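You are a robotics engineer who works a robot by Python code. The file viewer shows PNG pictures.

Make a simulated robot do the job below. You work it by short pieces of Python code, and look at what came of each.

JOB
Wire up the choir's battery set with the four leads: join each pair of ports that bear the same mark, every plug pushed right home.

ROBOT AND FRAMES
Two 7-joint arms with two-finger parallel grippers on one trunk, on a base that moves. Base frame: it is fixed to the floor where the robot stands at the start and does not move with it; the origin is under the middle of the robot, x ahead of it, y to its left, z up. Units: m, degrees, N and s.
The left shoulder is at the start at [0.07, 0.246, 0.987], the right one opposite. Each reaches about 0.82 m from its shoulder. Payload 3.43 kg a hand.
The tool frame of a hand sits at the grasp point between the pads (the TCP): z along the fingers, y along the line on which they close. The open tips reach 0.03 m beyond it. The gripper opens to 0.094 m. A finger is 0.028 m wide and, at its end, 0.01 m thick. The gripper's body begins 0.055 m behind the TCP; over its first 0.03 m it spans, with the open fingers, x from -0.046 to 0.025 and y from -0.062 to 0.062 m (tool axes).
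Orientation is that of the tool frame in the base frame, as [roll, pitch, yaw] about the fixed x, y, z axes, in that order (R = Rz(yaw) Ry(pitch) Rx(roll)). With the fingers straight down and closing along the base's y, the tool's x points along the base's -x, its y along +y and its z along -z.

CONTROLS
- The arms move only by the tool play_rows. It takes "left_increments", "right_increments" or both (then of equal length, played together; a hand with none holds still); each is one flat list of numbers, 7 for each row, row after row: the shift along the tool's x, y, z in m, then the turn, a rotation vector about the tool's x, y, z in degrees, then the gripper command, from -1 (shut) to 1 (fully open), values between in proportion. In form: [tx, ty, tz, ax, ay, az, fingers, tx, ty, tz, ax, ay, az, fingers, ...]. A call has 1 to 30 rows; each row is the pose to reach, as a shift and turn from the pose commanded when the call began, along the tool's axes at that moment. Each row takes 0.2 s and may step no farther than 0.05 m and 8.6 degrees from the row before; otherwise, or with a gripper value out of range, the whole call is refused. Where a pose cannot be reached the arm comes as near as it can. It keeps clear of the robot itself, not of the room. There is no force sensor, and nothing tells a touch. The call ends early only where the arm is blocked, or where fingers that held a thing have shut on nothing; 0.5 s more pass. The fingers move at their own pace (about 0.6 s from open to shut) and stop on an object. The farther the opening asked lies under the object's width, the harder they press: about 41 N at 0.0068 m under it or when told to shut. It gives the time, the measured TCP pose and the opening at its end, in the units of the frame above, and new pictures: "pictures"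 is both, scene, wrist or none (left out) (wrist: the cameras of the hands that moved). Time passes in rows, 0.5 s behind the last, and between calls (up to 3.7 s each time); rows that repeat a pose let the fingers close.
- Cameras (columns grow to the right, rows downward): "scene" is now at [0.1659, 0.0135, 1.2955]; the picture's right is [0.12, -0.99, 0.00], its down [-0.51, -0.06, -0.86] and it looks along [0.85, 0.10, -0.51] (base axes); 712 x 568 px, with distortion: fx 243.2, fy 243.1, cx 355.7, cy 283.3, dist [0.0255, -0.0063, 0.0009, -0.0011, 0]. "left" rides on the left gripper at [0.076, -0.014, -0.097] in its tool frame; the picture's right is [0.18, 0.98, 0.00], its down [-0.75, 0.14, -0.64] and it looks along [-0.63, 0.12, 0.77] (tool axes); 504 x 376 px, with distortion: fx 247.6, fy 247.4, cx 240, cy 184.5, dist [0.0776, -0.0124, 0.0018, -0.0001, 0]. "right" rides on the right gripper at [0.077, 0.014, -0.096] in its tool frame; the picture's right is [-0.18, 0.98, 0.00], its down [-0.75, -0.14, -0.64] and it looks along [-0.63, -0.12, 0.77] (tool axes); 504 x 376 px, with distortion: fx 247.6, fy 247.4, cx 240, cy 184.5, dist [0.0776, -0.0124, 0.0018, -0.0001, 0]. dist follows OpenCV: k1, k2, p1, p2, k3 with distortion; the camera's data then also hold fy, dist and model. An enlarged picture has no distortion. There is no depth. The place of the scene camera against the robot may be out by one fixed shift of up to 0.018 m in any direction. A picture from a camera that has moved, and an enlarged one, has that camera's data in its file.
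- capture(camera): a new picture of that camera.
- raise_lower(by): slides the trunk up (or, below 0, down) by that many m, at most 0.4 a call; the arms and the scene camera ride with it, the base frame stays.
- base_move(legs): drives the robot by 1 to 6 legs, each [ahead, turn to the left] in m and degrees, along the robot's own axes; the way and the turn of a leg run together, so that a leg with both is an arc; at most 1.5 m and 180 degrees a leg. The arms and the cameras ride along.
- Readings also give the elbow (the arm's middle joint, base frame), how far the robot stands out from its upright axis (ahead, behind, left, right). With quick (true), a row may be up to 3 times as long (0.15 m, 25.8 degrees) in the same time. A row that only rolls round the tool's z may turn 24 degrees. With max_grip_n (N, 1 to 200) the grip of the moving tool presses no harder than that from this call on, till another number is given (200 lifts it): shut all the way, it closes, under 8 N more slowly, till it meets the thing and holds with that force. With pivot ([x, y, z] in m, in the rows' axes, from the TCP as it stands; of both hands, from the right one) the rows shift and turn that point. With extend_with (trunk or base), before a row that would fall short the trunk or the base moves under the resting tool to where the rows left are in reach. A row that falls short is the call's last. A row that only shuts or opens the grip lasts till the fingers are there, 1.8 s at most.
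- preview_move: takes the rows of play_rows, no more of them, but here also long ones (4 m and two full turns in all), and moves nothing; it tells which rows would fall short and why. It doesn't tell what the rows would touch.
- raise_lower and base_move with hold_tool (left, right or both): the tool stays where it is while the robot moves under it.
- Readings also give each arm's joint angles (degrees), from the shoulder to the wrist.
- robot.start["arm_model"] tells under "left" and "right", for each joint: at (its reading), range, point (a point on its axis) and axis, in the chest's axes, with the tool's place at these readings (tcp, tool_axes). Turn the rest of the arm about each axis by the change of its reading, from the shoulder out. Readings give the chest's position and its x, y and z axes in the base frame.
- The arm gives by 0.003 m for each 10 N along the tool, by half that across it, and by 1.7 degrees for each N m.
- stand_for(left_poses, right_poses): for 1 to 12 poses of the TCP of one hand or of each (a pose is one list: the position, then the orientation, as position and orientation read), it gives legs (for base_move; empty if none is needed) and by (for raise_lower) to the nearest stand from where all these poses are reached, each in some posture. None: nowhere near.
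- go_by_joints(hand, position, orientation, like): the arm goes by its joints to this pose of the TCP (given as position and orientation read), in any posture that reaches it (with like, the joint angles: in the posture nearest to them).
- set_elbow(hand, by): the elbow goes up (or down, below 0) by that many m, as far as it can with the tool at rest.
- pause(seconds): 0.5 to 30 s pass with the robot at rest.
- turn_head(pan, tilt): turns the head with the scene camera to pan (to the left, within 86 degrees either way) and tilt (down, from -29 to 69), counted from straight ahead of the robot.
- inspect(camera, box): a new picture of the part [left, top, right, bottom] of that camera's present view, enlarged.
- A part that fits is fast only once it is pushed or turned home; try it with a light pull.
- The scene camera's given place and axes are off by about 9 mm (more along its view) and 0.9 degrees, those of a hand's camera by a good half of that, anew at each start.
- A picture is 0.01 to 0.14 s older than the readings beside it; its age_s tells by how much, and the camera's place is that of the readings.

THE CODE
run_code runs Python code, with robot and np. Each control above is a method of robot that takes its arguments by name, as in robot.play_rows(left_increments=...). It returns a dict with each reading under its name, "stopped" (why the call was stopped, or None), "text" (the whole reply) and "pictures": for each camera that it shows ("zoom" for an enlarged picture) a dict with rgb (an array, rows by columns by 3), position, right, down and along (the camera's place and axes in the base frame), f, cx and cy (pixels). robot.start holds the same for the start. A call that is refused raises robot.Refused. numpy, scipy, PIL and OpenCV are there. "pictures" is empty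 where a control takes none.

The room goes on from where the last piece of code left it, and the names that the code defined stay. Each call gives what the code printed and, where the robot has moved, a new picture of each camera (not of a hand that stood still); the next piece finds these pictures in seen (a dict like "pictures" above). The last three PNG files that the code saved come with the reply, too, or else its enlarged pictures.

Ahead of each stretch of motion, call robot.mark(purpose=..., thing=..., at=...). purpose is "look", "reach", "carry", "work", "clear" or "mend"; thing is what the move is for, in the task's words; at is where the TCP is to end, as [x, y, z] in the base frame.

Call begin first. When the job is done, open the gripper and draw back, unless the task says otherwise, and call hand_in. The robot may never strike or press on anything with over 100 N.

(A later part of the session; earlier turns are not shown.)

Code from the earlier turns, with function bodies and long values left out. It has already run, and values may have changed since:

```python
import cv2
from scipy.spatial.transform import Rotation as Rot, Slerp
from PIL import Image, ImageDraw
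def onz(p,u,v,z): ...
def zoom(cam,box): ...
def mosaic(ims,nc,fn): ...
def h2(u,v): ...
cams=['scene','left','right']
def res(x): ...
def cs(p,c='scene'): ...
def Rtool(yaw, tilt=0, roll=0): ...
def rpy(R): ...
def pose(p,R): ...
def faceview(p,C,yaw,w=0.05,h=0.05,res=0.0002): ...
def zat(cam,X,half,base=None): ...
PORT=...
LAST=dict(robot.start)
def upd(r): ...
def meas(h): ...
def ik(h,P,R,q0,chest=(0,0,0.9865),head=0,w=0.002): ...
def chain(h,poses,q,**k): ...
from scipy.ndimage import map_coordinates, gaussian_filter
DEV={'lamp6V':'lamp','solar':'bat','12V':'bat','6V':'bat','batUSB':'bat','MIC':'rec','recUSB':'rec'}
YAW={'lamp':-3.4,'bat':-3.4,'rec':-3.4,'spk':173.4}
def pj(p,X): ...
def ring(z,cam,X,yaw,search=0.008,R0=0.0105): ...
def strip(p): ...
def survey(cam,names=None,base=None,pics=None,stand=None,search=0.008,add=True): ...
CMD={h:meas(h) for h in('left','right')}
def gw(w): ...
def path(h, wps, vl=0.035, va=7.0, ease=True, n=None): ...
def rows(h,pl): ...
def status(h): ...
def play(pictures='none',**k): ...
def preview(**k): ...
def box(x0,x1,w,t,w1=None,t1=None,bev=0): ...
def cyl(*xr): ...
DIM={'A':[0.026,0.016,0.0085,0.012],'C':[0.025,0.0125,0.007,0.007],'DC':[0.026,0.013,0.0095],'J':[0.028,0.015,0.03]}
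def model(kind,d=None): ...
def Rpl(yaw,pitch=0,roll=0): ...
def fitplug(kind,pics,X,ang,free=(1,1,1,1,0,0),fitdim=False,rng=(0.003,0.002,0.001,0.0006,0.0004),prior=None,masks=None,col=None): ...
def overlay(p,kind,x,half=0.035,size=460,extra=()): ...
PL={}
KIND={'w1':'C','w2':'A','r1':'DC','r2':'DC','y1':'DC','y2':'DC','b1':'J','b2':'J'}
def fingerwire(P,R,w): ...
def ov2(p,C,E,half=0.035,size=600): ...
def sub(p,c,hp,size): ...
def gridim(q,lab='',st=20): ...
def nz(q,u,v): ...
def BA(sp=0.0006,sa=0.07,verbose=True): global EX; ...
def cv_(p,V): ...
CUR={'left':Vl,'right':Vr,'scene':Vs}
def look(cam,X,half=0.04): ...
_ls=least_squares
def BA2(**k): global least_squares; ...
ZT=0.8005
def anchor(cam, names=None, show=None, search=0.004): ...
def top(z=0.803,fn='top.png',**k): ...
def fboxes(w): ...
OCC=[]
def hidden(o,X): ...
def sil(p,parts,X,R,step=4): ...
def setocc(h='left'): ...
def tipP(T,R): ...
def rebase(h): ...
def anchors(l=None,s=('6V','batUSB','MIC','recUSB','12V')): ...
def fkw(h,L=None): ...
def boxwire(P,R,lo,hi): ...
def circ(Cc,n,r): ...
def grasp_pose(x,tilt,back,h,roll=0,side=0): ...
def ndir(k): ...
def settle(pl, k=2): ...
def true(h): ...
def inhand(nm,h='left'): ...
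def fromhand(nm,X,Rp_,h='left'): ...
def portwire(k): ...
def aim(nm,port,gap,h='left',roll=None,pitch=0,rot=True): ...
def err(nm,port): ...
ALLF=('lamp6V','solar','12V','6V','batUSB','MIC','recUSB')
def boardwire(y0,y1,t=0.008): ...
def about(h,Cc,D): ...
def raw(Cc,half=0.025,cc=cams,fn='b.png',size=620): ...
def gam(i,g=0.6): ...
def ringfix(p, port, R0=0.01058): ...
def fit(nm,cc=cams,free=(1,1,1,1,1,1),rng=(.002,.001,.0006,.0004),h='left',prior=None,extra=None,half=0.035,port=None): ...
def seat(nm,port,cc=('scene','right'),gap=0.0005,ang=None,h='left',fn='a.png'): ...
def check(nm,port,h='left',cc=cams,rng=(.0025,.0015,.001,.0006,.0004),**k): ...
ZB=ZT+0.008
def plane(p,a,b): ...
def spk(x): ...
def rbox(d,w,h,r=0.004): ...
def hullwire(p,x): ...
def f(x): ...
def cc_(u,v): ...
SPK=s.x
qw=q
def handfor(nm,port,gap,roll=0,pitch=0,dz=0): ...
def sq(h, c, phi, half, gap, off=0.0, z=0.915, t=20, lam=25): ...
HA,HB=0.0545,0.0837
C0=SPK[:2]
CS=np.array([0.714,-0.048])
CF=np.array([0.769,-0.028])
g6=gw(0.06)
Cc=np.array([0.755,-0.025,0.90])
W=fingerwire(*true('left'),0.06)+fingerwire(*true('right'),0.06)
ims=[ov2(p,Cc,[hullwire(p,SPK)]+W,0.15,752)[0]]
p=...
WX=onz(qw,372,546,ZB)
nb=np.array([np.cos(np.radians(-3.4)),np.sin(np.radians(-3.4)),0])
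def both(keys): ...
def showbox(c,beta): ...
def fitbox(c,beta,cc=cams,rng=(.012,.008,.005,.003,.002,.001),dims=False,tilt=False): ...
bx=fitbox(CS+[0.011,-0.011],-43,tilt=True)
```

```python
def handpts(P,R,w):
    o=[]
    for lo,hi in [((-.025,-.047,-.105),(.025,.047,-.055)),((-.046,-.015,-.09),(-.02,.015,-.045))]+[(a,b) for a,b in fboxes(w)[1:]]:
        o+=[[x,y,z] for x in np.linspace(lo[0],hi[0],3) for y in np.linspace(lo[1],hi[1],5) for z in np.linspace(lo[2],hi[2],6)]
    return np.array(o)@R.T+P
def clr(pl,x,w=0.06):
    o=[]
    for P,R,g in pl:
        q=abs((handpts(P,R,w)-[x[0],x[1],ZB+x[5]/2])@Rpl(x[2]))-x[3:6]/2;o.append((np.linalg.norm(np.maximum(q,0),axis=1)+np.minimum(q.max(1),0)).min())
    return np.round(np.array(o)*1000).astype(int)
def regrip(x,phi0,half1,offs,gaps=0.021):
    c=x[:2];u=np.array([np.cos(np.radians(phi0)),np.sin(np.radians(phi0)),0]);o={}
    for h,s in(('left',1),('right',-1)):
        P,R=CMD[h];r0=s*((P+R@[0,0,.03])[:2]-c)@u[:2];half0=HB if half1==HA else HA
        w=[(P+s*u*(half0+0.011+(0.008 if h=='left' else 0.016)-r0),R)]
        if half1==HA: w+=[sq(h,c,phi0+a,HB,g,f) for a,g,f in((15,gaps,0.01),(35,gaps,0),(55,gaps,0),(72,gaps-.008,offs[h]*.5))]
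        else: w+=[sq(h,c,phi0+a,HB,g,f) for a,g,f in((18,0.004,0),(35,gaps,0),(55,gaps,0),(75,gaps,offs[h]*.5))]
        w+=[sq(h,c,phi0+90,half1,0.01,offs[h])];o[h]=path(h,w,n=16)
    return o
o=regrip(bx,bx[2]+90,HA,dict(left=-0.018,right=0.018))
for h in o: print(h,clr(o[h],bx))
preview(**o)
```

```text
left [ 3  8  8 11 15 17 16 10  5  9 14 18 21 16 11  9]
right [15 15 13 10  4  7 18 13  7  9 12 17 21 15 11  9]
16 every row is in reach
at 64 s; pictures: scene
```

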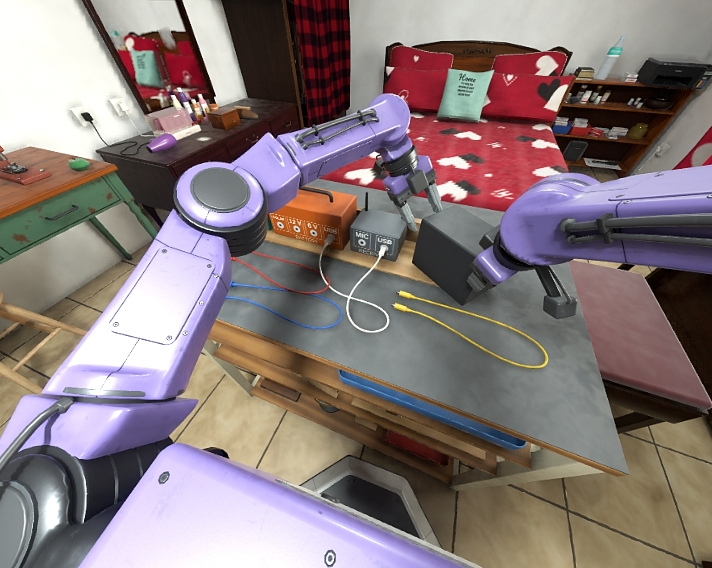

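```python
o=regrip(bx,bx[2]+90,HA,dict(left=-0.018,right=0.018),0.024)
robot.mark(purpose='reach',thing='the black box, by its wide faces',at=o['right'][-1][0].tolist())
r=play(**o)
```

```text
left at [0.6698 0.0019 0.9412] off mm [ 1.9 -0.5  0.7] deg [-0.09  0.04 -0.18] w 0.0605 q [158.3, -13.9, 31.4, 92.7, -19.6, -49.3, 23.1] elb [0.317, 0.1612, 1.2332] chest [0.1185, 0.0002, 0.9862] t 68.2
right at [ 0.776  -0.1342  0.9406] off mm [0.1 1.4 0.1] deg [-0.1  -0.    0.09] w 0.0598 q [111.2, 20.5, 64.6, 44.9, -4.0, -98.2, -95.9] elb [0.4518, -0.323, 1.0766] chest [0.1185, 0.0002, 0.9862] t 68.2
["left joints allow a turn about the tool's z of: [230.0, -10.0]", "right joints allow a turn about the tool's z of: [290.0, -90.0]"]
at 68 s; pictures: scene, right, left
```

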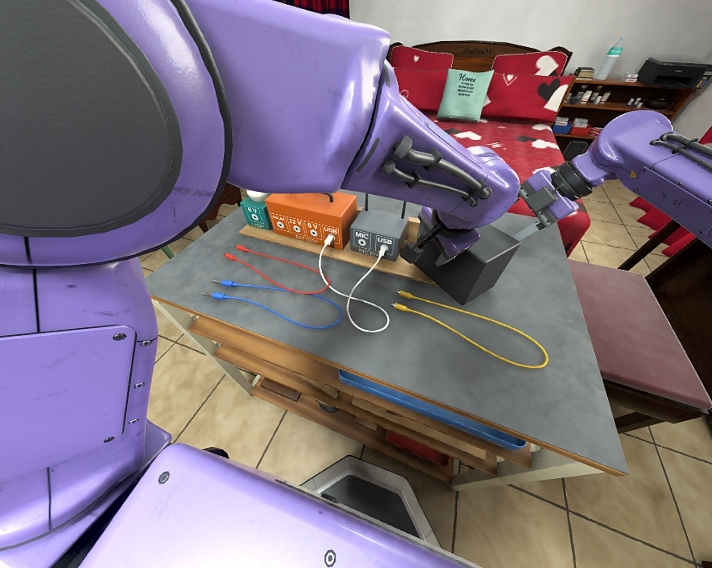

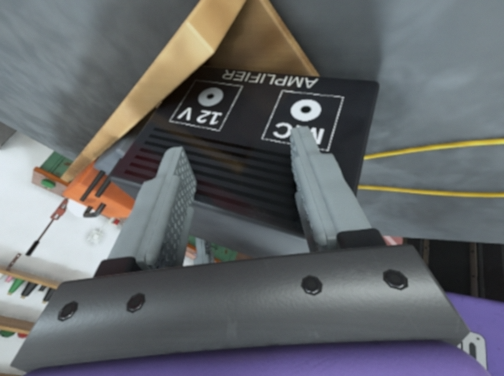

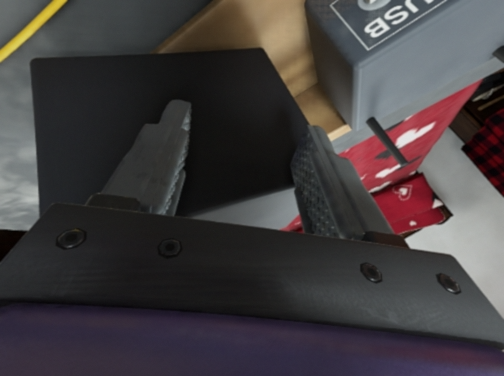

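```python
bx=fitbox(bx[:2],bx[2],dims=True)
for h in('left','right'): print(h,np.round((true(h)[0]-CMD[h][0])*1000,1),[np.round((e[0]*.5+e[3]*.5-[bx[0],bx[1],0])@Rpl(bx[2])*1000,1) for e in fingerwire(*true(h),0.06)])
Image.fromarray(zoom('right',[110,0,400,216])['rgb'][::-1,::-1]).resize((1008,752),Image.BICUBIC).save('b.png')
```

```text
box [  0.7286  -0.0589 -39.7605   0.1061   0.1706   0.1357   0.       0.       0.    ] [85, 72, 88] 0.7274444259474944
left [ 1.4 -0.3  0.8] [array([-61.3, -13.1, 905.4]), array([-60.7,  50.4, 934.9])]
right [ 0.1  0.8 -1. ] [array([ 61.8,  13.6, 933.2]), array([ 61.7, -49.7, 903.4])]
at 68 s; pictures: a.png, b.png
```

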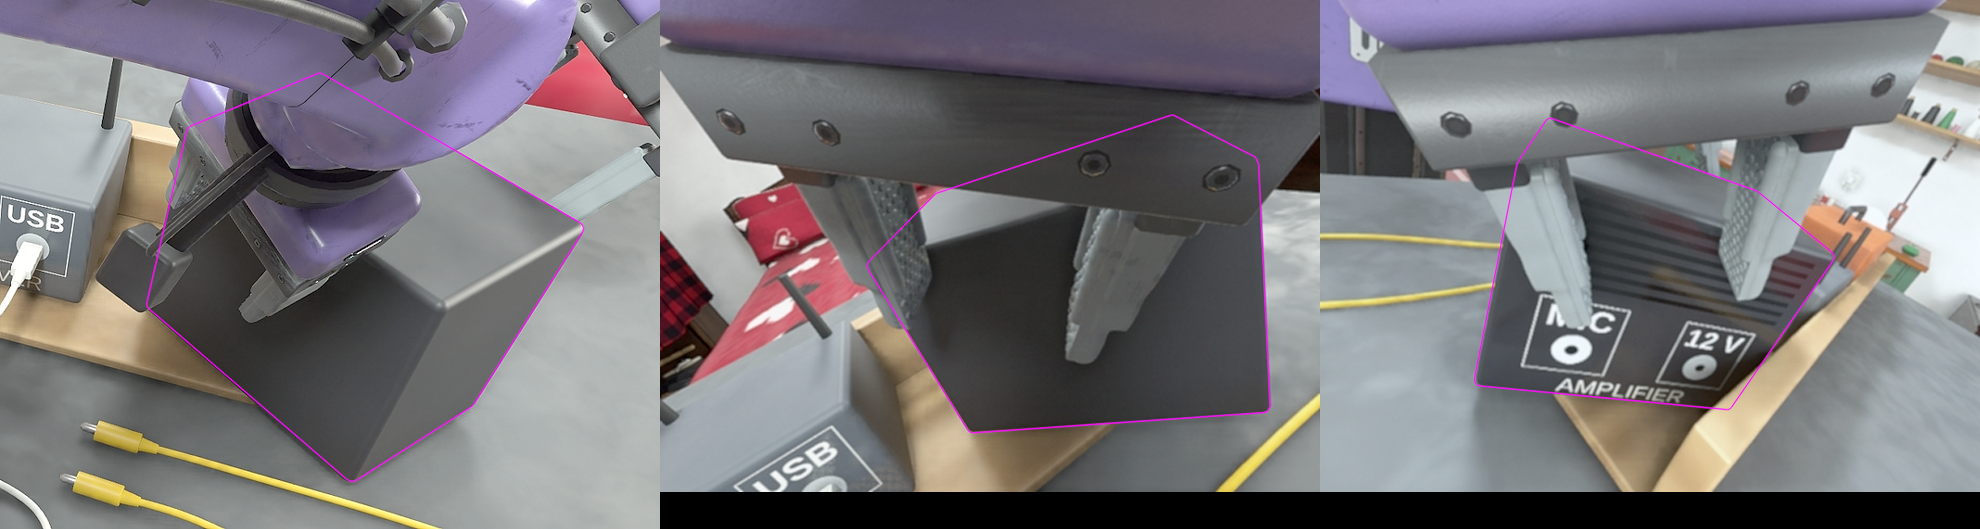

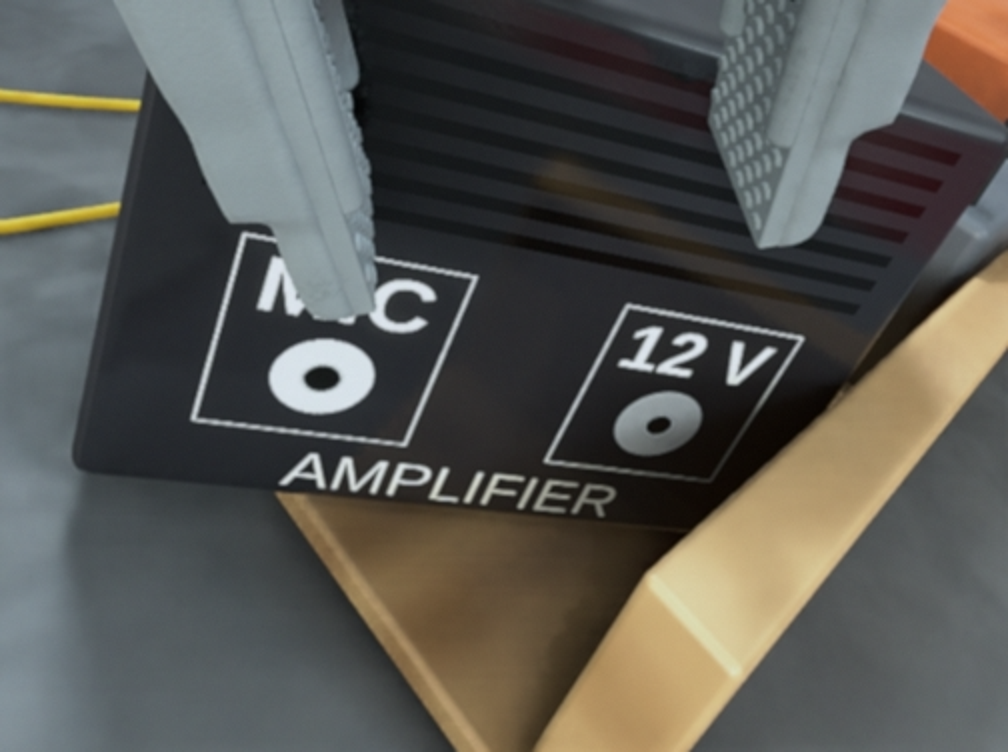

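```python
SPK[3:]=[0.107,0.170,0.1357];HA,HB=0.0535,0.085
def both(keys):
    o={'left':[],'right':[]}
    for a,b in zip(keys[:-1],keys[1:]):
        for t in np.linspace(0,1,b[0]+1)[1:]:
            v=[np.array(x)*(1-t)+np.array(y)*t for x,y in zip(a[1:],b[1:])]
            for i,h in enumerate(o): o[h].append((*sq(h,*v[:-1],v[-1][i]),g6))
    return o
c=bx[:2];ph=bx[2]+180;of=(-0.018,0.018);CS=np.array([0.718,-0.046])
o=both([(0,c,ph,HA,0.010,of),(2,c,ph,HA,0.0,of),(1,c,ph,HA,-0.005,of),(3,CS+[0.002,-0.002],ph-6,HA,-0.005,of),(16,CS,45,HA,-0.005,of),(1,CS,42,HA,-0.005,of)])
t=robot.preview_move(**{h+'_increments':rows(h,p) for h,p in o.items()})['text'];print(t)
if t.startswith('every row'):
    robot.mark(purpose='work',thing='turn the amplifier so that its ports face forward',at=o['right'][-1][0].tolist())
    r=play(**o)
```

```text
every row is in reach
left at [0.7784 0.0037 0.9423] off mm [4.5 7.5 1.8] deg [ 0.85 -0.95  0.49] w 0.0607 q [107.2, 4.5, 72.6, 35.0, -12.9, -94.1, -86.4] elb [0.4683, 0.2377, 1.0668] chest [0.1186, -0.0005, 0.9872] t 73.4
right at [ 0.6414 -0.075   0.9393] off mm [-4.7 -4.6 -1.2] deg [-0.68  0.68 -0.72] w 0.0598 q [165.2, -5.1, 28.3, 107.3, -24.7, -43.1, 18.2] elb [0.2859, -0.2066, 1.2566] chest [0.1186, -0.0005, 0.9872] t 73.4
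["left joints allow a turn about the tool's z of: [90.0, -270.0]", "right joints allow a turn about the tool's z of: [170.0, -230.0]"]
at 73 s; pictures: scene, right, left
```

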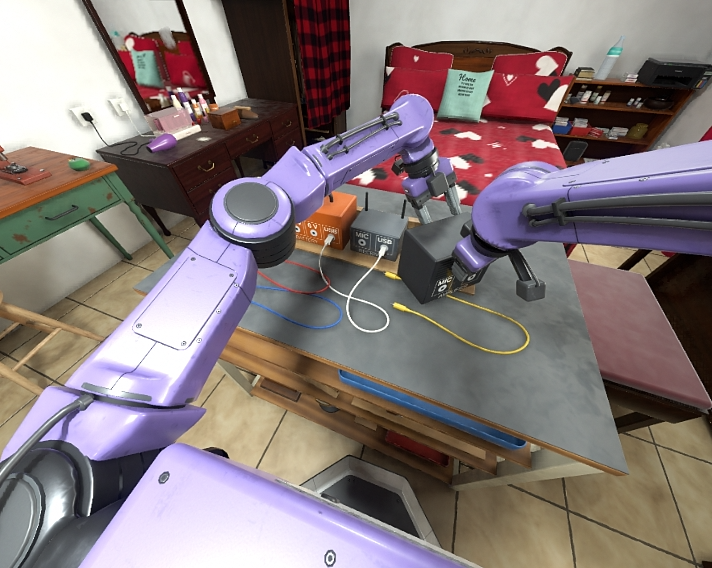

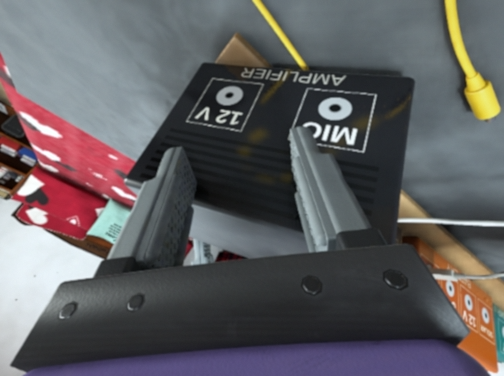

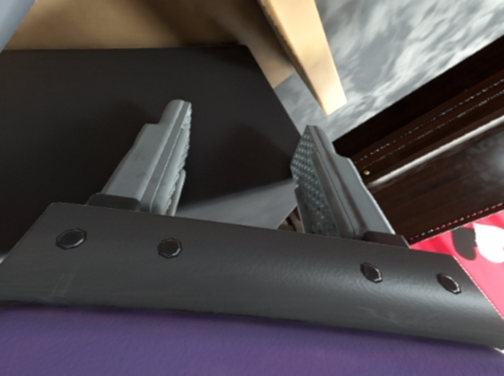

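```python
bx=fitbox(CS,-136,tilt=True)
for h in('left','right'): print(h,np.round((true(h)[0]-CMD[h][0])*1000,1),[np.round((e[0]*.5+e[3]*.5-[bx[0],bx[1],0])@Rpl(bx[2])*1000,1) for e in fingerwire(*true(h),0.06)])
```

```text
box [   0.7238   -0.0405 -135.224     0.107     0.17      0.1357    0.0023    4.5923    0.5815] [56, 36, 49] 0.8635966362720333
left [6.3 6.6 0.1] [array([-48.9, -13.8, 904.1]), array([-45.5,  49.6, 933.6])]
right [-4.5 -4.7 -3.1] [array([ 62.1,   9.7, 930.7]), array([ 58.7, -53.6, 901. ])]
at 73 s; pictures: a.png
```

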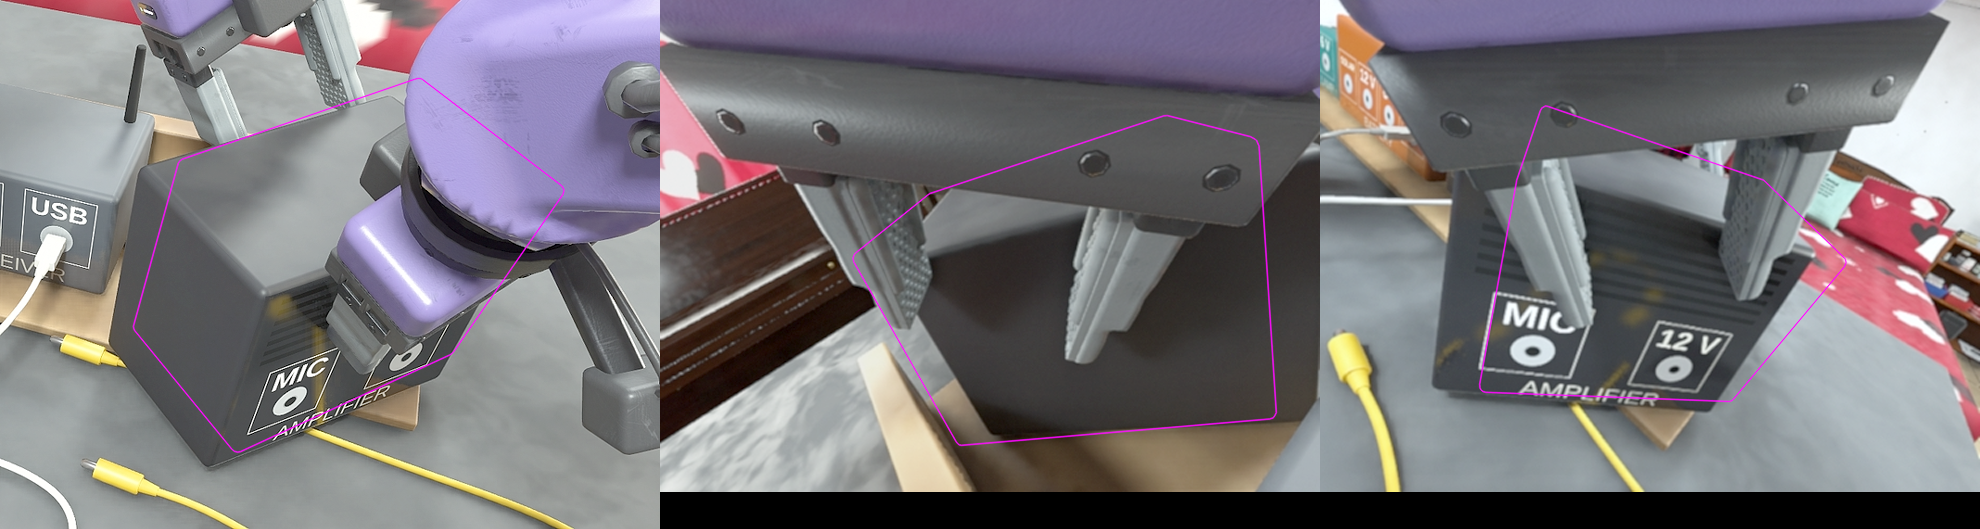

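```python
bx=fitbox([0.707,-0.032],-135,rng=(.006,.004,.002,.001));bx=fitbox(bx[:2],bx[2],rng=(.003,.002,.001),tilt=True)
for h in('left','right'): print(h,np.round((true(h)[0]-CMD[h][0])*1000,1),[np.round((e[0]*.5+e[3]*.5-[bx[0],bx[1],0])@Rpl(bx[2])*1000,1) for e in fingerwire(*true(h),0.06)])
print('inside board edge',bx[0]-(0.7105+0.059*(bx[1]-0.39)))
raw([0.66,0.02,0.81],0.08,('scene',),size=900)
```

```text
box [   0.7058   -0.0296 -138.4205    0.107     0.17      0.1357    0.        0.        0.    ] [119, 55, 93] 0.6357045181571656
box [   0.7056   -0.0301 -138.5023    0.107     0.17      0.1357   -0.0002   -0.4715    0.1112] [119, 55, 92] 0.6168944300334136
left [6.3 6.6 0.1] [array([-54.7,   3.4, 904.1]), array([-55. ,  66.8, 933.6])]
right [-4.5 -4.7 -3.1] [array([ 54.7,  33.2, 930.7]), array([ 54.9, -30.2, 901. ])]
inside board edge 0.019850278952963096
at 73 s; pictures: a.png
```

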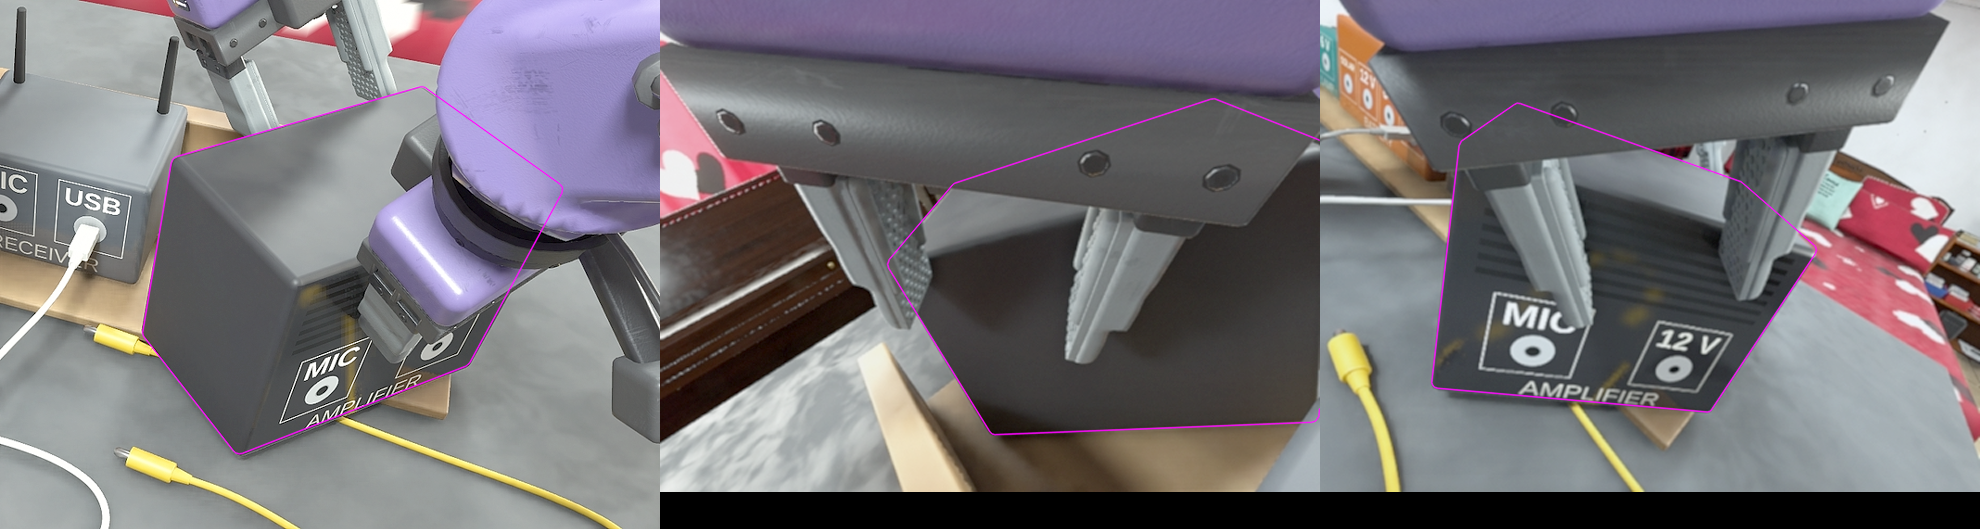

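```python
c=bx[:2];ph=bx[2]+180;u=np.array([np.cos(np.radians(ph)),np.sin(np.radians(ph)),0])
o={}
o['left']=path('left',[sq('left',c,ph,HA,0.008,-0.027),sq('left',c,ph+14,HB,0.0,-0.003),sq('left',c,ph+35,HB,0.023,0),sq('left',c,ph+55,HB,0.024,0),sq('left',c,ph+75,HB,0.024,0.005),sq('left',c,ph+90,HB,0.01,0.01)],n=16)
o['right']=path('right',[sq('right',c,ph,HA,0.010,-0.002),sq('right',c,ph+16,HB,0.003,0),sq('right',c,ph+35,HB,0.023,0),sq('right',c,ph+55,HB,0.024,0),sq('right',c,ph+78,HB,0.025,0.005),sq('right',c,ph+90,HB,0.01,0.01)],n=16)
for h in o: print(h,clr(o[h],bx))
ant=np.array([[0.815,0.088,z] for z in np.linspace(0.888,0.942,8)])
print('antenna',[int(1000*np.linalg.norm(handpts(P,R,0.06)[:,None]-ant,axis=2).min()) for P,R,g in o['left']])
t=robot.preview_move(**{h+'_increments':rows(h,p) for h,p in o.items()})['text'];print(t)
```

```text
left [ 4 11 17 17 14 13 12  8 14 20 13  7 11 10  9  8]
right [ 8 13 17 19 16 14 11  7 12 17 20 15 11 12  9  8]
antenna [46, 49, 43, 35, 32, 36, 45, 59, 74, 88, 101, 115, 129, 139, 150, 156]
every row is in reach
at 73 s; pictures: scene
```

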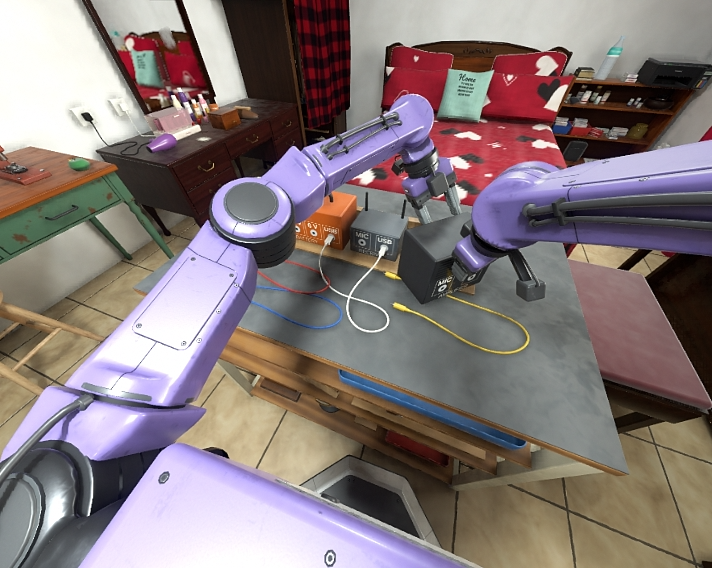

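```python
robot.mark(purpose='reach',thing='the amplifier, by its narrow sides',at=o['right'][-1][0].tolist())
r=play(**o)
b2_=fitbox(bx[:2],bx[2],rng=(.005,.003,.002,.001))
if np.linalg.norm(b2_[:2]-bx[:2])<0.005 and abs(b2_[2]-bx[2])<3:
    c=b2_[:2];ph=b2_[2]+270;of=(0.006,0.014)
    o=both([(0,bx[:2],bx[2]+270,HB,0.010,(0.01,0.01)),(2,c,ph,HB,0.0,of),(1,c,ph,HB,-0.003,of),(3,[0.717,-0.042],ph-5,HB,-0.003,of),(7,[0.732,-0.038],90,HB,-0.003,of),(3,[0.755,-0.032],86,HB,-0.003,of)])
    robot.mark(purpose='work',thing='turn the amplifier so that its ports face forward',at=o['right'][-1][0].tolist())
    r=play(**o)
```

```text
left at [0.6118 0.0409 0.9421] off mm [-0.3 -1.6  1.6] deg [ 0.04 -0.32  0.14] w 0.0606 q [163.2, 3.8, 38.2, 112.2, -39.7, -46.7, 29.0] elb [0.2937, 0.2475, 1.2593] chest [0.1186, -0.0005, 0.9875] t 77.1
right at [ 0.7651 -0.1316  0.9397] off mm [-1.1  0.1 -0.8] deg [-0.11  0.15 -0.08] w 0.0598 q [116.1, 25.5, 60.7, 57.4, -8.9, -86.1, -89.9] elb [0.439, -0.3484, 1.0945] chest [0.1186, -0.0005, 0.9875] t 77.1
["left joints allow a turn about the tool's z of: [230.0, -150.0]", "right joints allow a turn about the tool's z of: [290.0, -100.0]"]
box [   0.7057   -0.0306 -138.3667    0.107     0.17      0.1357    0.        0.        0.    ] [111, 52, 73] 1.019908647384554
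left at [0.7448 0.0748 0.94  ] off mm [ 0.5  2.5 -0.5] deg [ 0.84 -0.19  0.45] w 0.0606 q [127.7, 26.6, 55.2, 82.8, -39.2, -58.2, -39.4] elb [0.4117, 0.3524, 1.1356] chest [0.1189, -0.0008, 0.9873] t 80.8
right at [ 0.7232 -0.1402  0.9385] off mm [ 1.3 -7.  -2. ] deg [-0.96  0.01 -0.32] w 0.0598 q [142.0, 28.9, 38.2, 93.5, -33.3, -49.0, -40.8] elb [0.3691, -0.3714, 1.1785] chest [0.1189, -0.0008, 0.9873] t 80.8
["left joints allow a turn about the tool's z of: [150.0, -270.0]", "right joints allow a turn about the tool's z of: [270.0, -150.0]"]
at 81 s; pictures: scene, right, left, a.png
```

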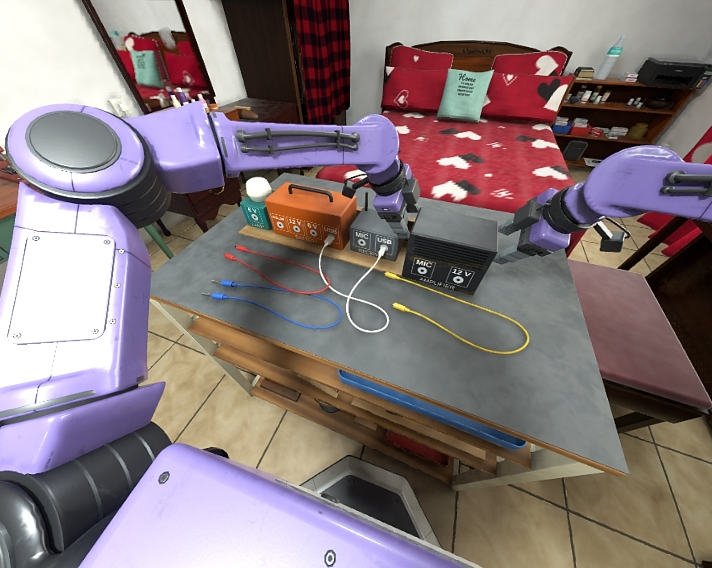

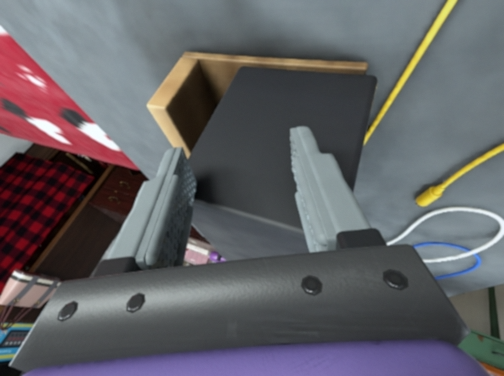

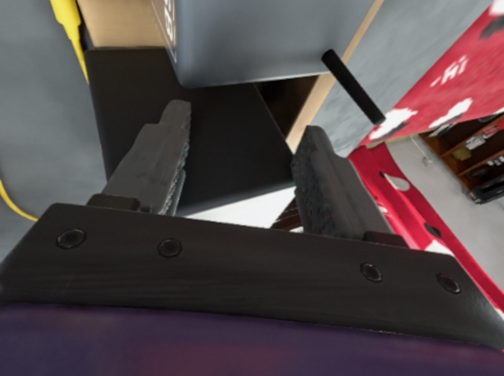

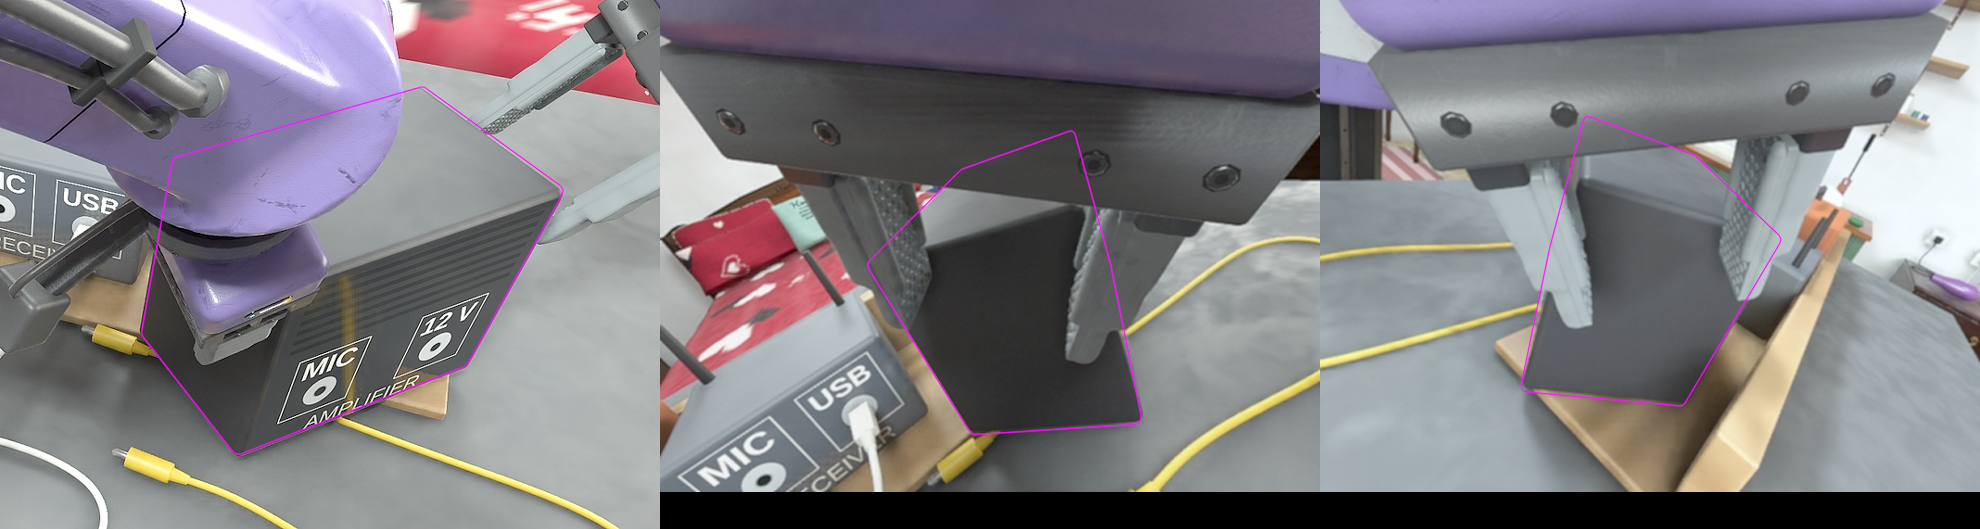

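```python
bx=fitbox([0.75,-0.032],-184,rng=(.016,.012,.008,.005,.003,.002,.001))
for h in('left','right'): print(h,np.round((true(h)[0]-CMD[h][0])*1000,1),[np.round((e[0]*.5+e[3]*.5-[bx[0],bx[1],0])@Rpl(bx[2])*1000,1) for e in fingerwire(*true(h),0.06)])
print('gap to wall',(WX[:2]-bx[:2])@nb[:2]-HA)
```

```text
box [   0.7308   -0.0322 -183.5565    0.107     0.17      0.1357    0.        0.        0.    ] [152, 52, 73] 0.7530497945436648
left [ 1.4  1.7 -1.5] [array([ 13.4, -84. , 902.7]), array([-50. , -83.6, 932.4])]
right [ 1.8 -6.6 -1.9] [array([-41.6,  85.1, 931.8]), array([ 21.8,  84.7, 902.1])]
gap to wall 0.04401984227512685
at 81 s; pictures: a.png
```

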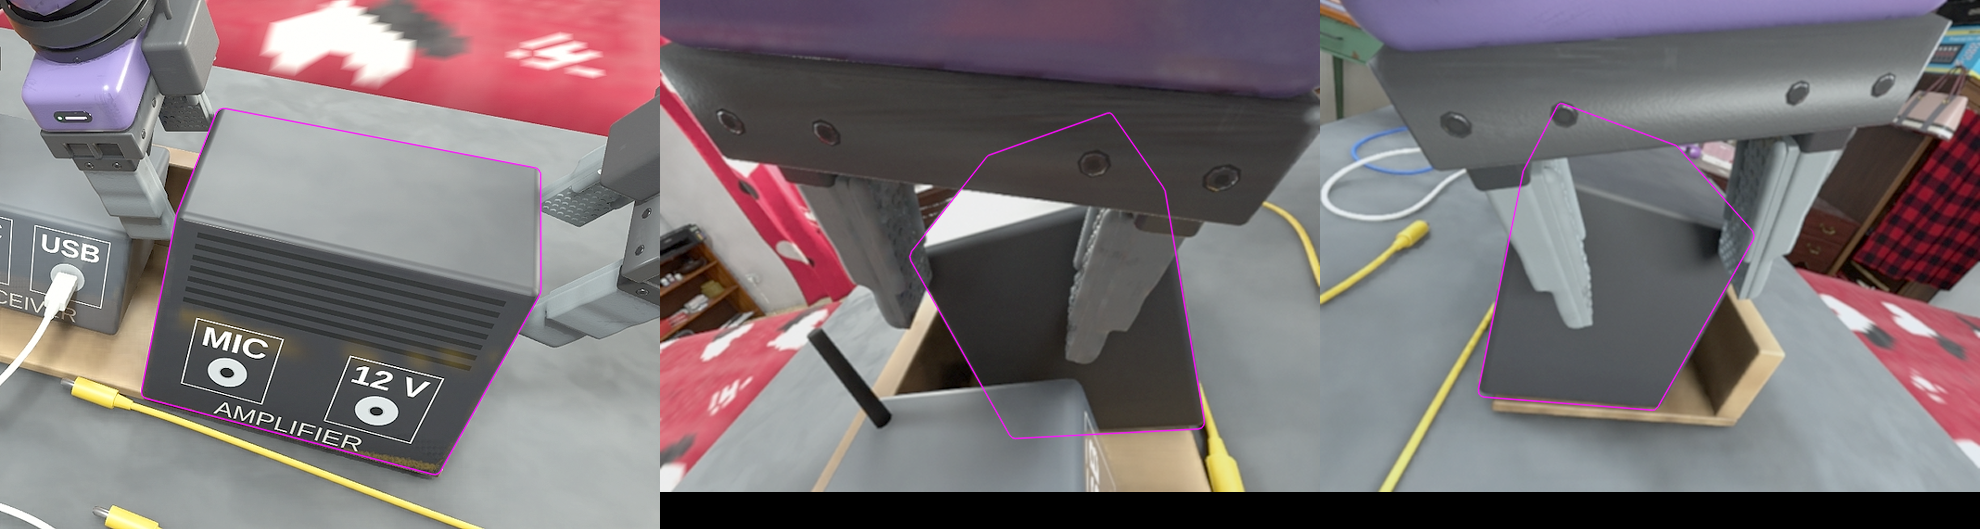

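```python
na=np.array([np.cos(np.radians(-3.5)),np.sin(np.radians(-3.5)),0]);la=np.array([-na[1],na[0],0])
F=np.array([bx[0],bx[1],0.838])-na*HA;Rpu=Rtool(-3.5,35,0)
P0,R0=CMD['right'];sr=Slerp([0,1],Rot.from_matrix([R0,Rpu]))
pR=path('right',[(P0-la*0.018-na*0.004,R0),(P0-la*0.02-na*0.07+[0,0,-0.01],sr(0.12).as_matrix()),(tipP([0.615,-0.10,0.87],sr(0.55).as_matrix()),sr(0.55).as_matrix(),1),(tipP(F-na*0.022,Rpu),Rpu)],vl=0.03,va=8)
P0,R0=CMD['left'];Rb=Rtool(97,25,0);Pb=tipP([0.537,0.45,ZT+0.05],Rb);sl=Slerp([0,1],Rot.from_matrix([R0,Rtool(0,20,0)]))
pL=path('left',[(P0+la*0.012,R0),(P0+la*0.03-na*0.03+[0,0,0.03],sl(0.1).as_matrix()),([0.60,0.30,0.97],Rtool(0,20,0),gw(0.03)),(Pb+[0,0,0.02],Rtool(88,25,0)),(Pb,Rb)],vl=0.035,va=8)
print(len(pR),len(pL),clr(pR,bx,0.094),clr(pL,bx))
pR+=[(tipP(F+na*(d-0.0115),Rpu),Rpu,1) for d in(0.0,0.009,0.018,0.027,0.035,0.042,0.047,0.049)]
preview(left=pL,right=pR)
top()
```

```text
14 26 [ 7 13 21 23 21 20 19 25 22 15 11 10 10 11] [ 11  20  33  47  62  78  95 112 130 149 168 187 207 223 238 252 260 267 275 283 290 300 312 325 332 333]
26 every row is in reach
at 81 s; pictures: scene, top.png
```

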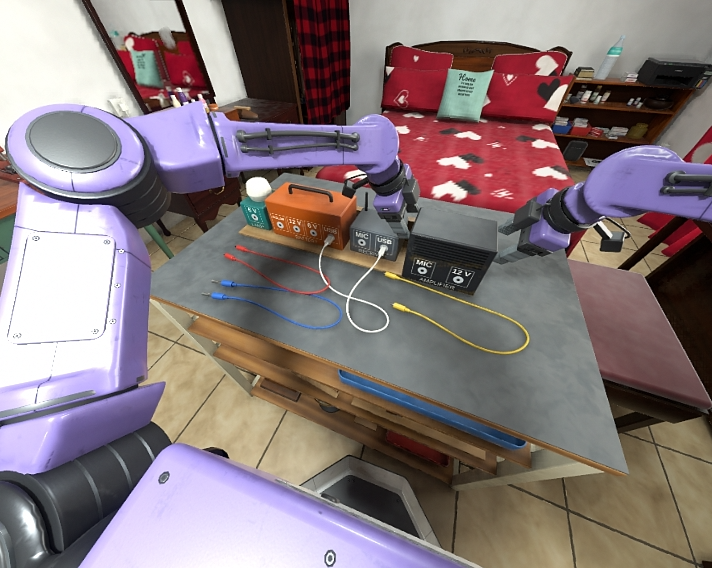

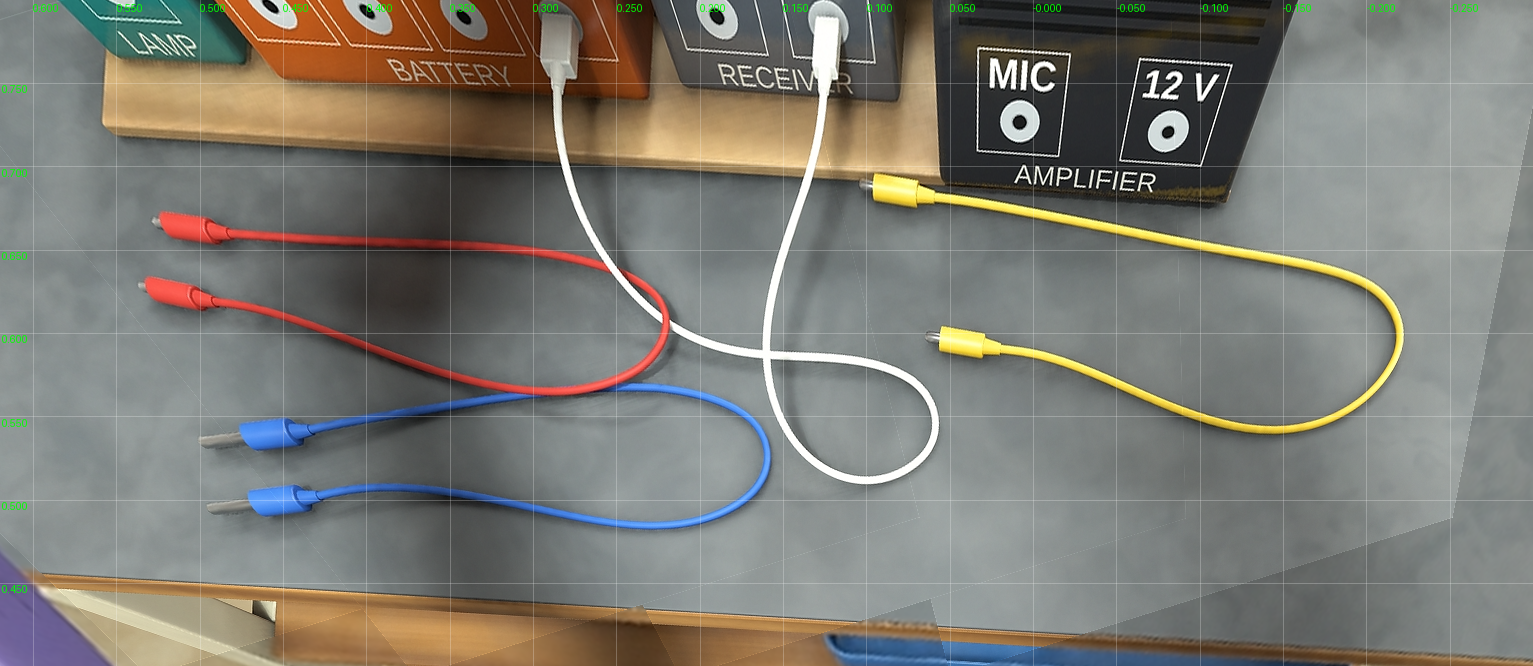

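```python
OCC[:]=[]
def ontable(nm,X,yaw,cc=('scene',)):
    PL[nm]=np.r_[X[0],X[1],ZT+DIM[KIND[nm]][1]/2,yaw,0,0,DIM[KIND[nm]]];return fit(nm,cc=cc,free=(1,1,0,1,0,0),rng=(.005,.003,.002,.001,.0006),extra=[])
ims=ontable('r1',[0.660,0.517],84)+ontable('r2',[0.622,0.524],78);mosaic(ims,2,'b.png')
Pg,Rg=grasp_pose(PL['r1'],18,0.0145,0.0052);P0,R0=CMD['left']
pL=settle(path('left',[(P0+la*0.012,R0),(P0+la*0.03-na*0.035+[0,0,0.03],sl(0.1).as_matrix()),([0.645,0.31,0.965],Rtool(0,20,0),gw(0.026)),(Pg+[-0.005,-0.015,0.045],Rtool(78,18,0)),(Pg+[0,0,0.02],Rg)],vl=0.035,va=8),1)
robot.mark(purpose='work',thing='push the amplifier back against the wall',at=pR[-1][0].tolist())
r=play(left=pL,right=pR)
```

```text
DC X [0.6619 0.5147 0.8065] ang [82.2  0.   0. ] dim [26. 12.  8.] sd [0.08 0.09 0.   0.29 0.   0.  ] n [79] rms 0.42
DC X [0.6236 0.5232 0.8065] ang [78.5  0.   0. ] dim [26. 12.  8.] sd [0.08 0.08 0.   0.29 0.   0.  ] n [78] rms 0.42
left at [0.6563 0.4905 0.8583] off mm [-2.4 -0.7  4.1] deg [-0.05 -0.38  0.03] w 0.0277 q [145.5, 19.5, -12.3, 85.1, -15.2, -60.3, 95.6] elb [0.3666, 0.3482, 1.1956] chest [0.1152, 0.0006, 0.9876] t 87.4
right at [ 0.6855 -0.0293  0.8642] off mm [-12.1   0.9   1.6] deg [0.13 0.79 0.06] w 0.0919 q [139.1, 2.2, 40.5, 97.8, -63.1, -49.6, 98.0] elb [0.3931, -0.2402, 1.1909] chest [0.1152, 0.0006, 0.9876] t 87.4
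["left joints allow a turn about the tool's z of: [300.0, -110.0]", "right joints allow a turn about the tool's z of: [90.0, -280.0]"]
at 87 s; pictures: scene, right, left, b.png
```

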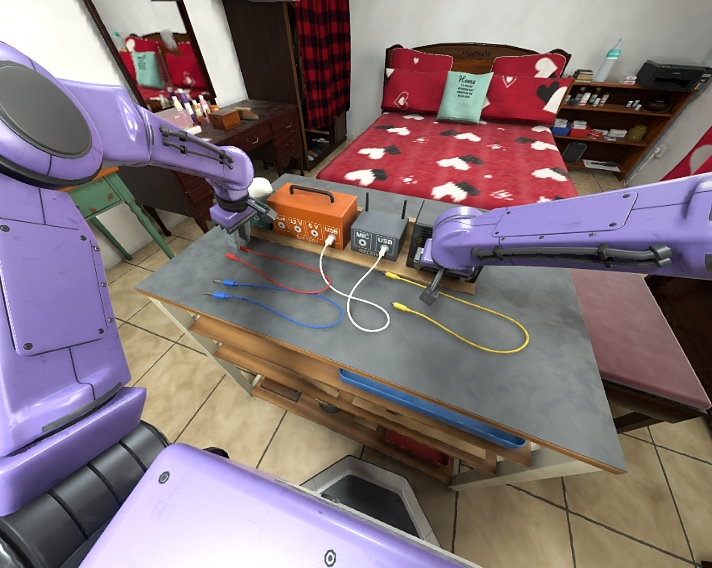

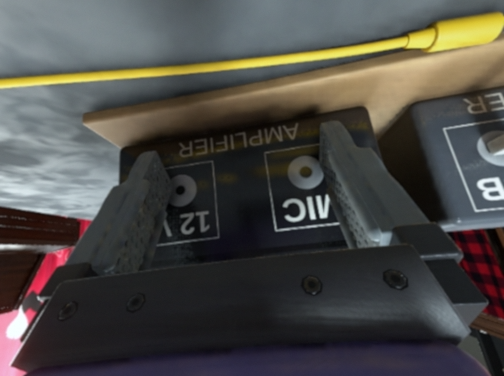

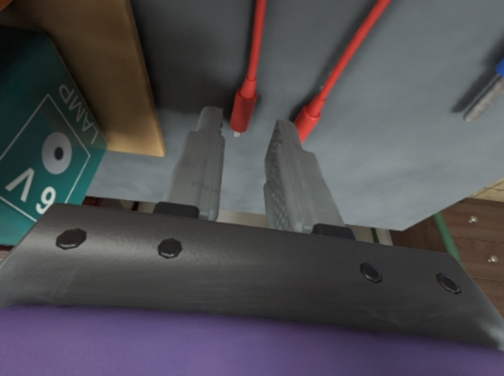

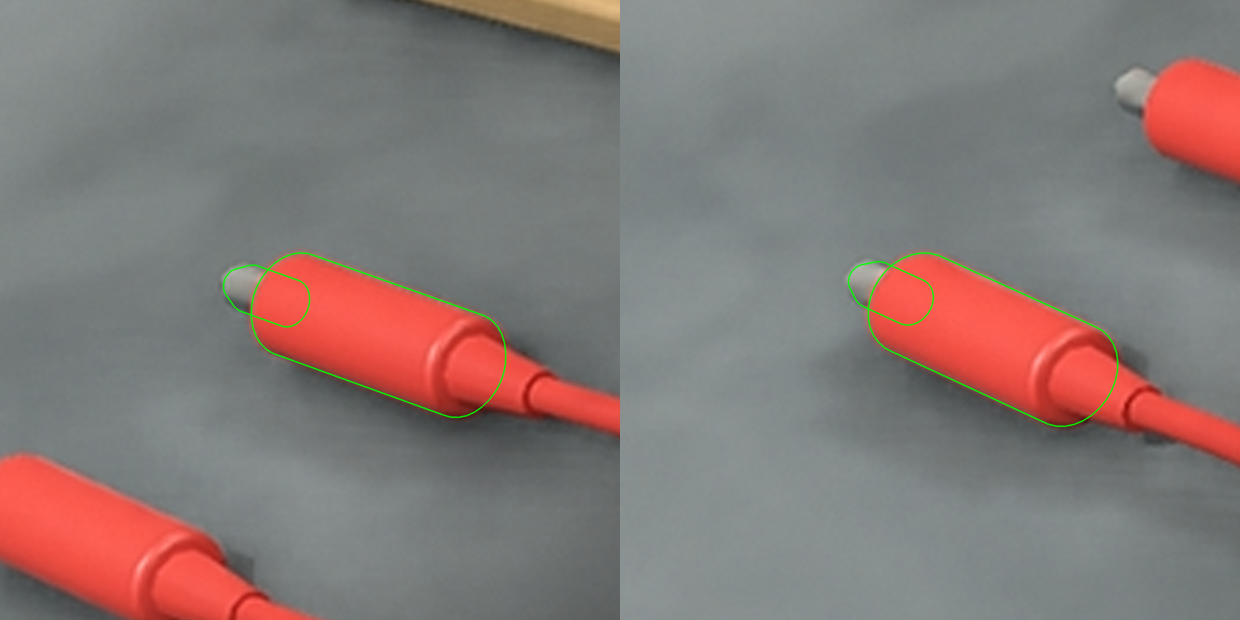

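```python
bx=fitbox([0.775,-0.035],-183.5,cc=('scene','right'),rng=(.005,.003,.002,.001))
print('gap to wall',(WX[:2]-bx[:2])@nb[:2]-HA,np.round((true('right')[0]-CMD['right'][0])*1000,1))
YAW['amp']=bx[2]+180;DEV['ampMIC']=DEV['amp12V']='amp';na=ndir('ampMIC');la=np.array([-na[1],na[0],0])
Fc=np.array([bx[0],bx[1],0.85])-na*HA;PORT['ampMIC']=Fc+la*0.04;PORT['amp12V']=Fc-la*0.04
ims,_=survey('scene',add=False);ims+=survey('right',['ampMIC','amp12V'],add=False)[0];ims+=survey('left',add=False)[0];mosaic(ims,7,'b.png')
```

```text
box [   0.7732   -0.0349 -183.6233    0.107     0.17      0.1357    0.        0.        0.    ] [121, 43] 0.8339025865139029
gap to wall 0.001556799568253893 [-9.4  3.  -0.8]
scene lamp6V 48 r 10.62 d mm [ 0.   0.5 -0.5]
scene solar 72 r 10.58 d mm [ 0.   0.3 -0.5]
scene 12V 72 r 10.58 d mm [-0.  -0.  -0.3]
scene 6V 72 r 10.57 d mm [-0.  -0.1 -0.1]
scene batUSB 46 r 10.58 d mm [-0.  -0.2 -0.1]
scene recUSB 54 r 10.65 d mm [ 0.   0.1 -0.6]
scene MIC 72 r 10.57 d mm [ 0.   0.1 -0.5]
right amp12V 53 r 10.79 d mm [-0.  -0.5 -2.2]
left lamp6V 51 r 10.55 d mm [-0.1 -1.7  1.1]
at 87 s; pictures: a.png, b.png
```

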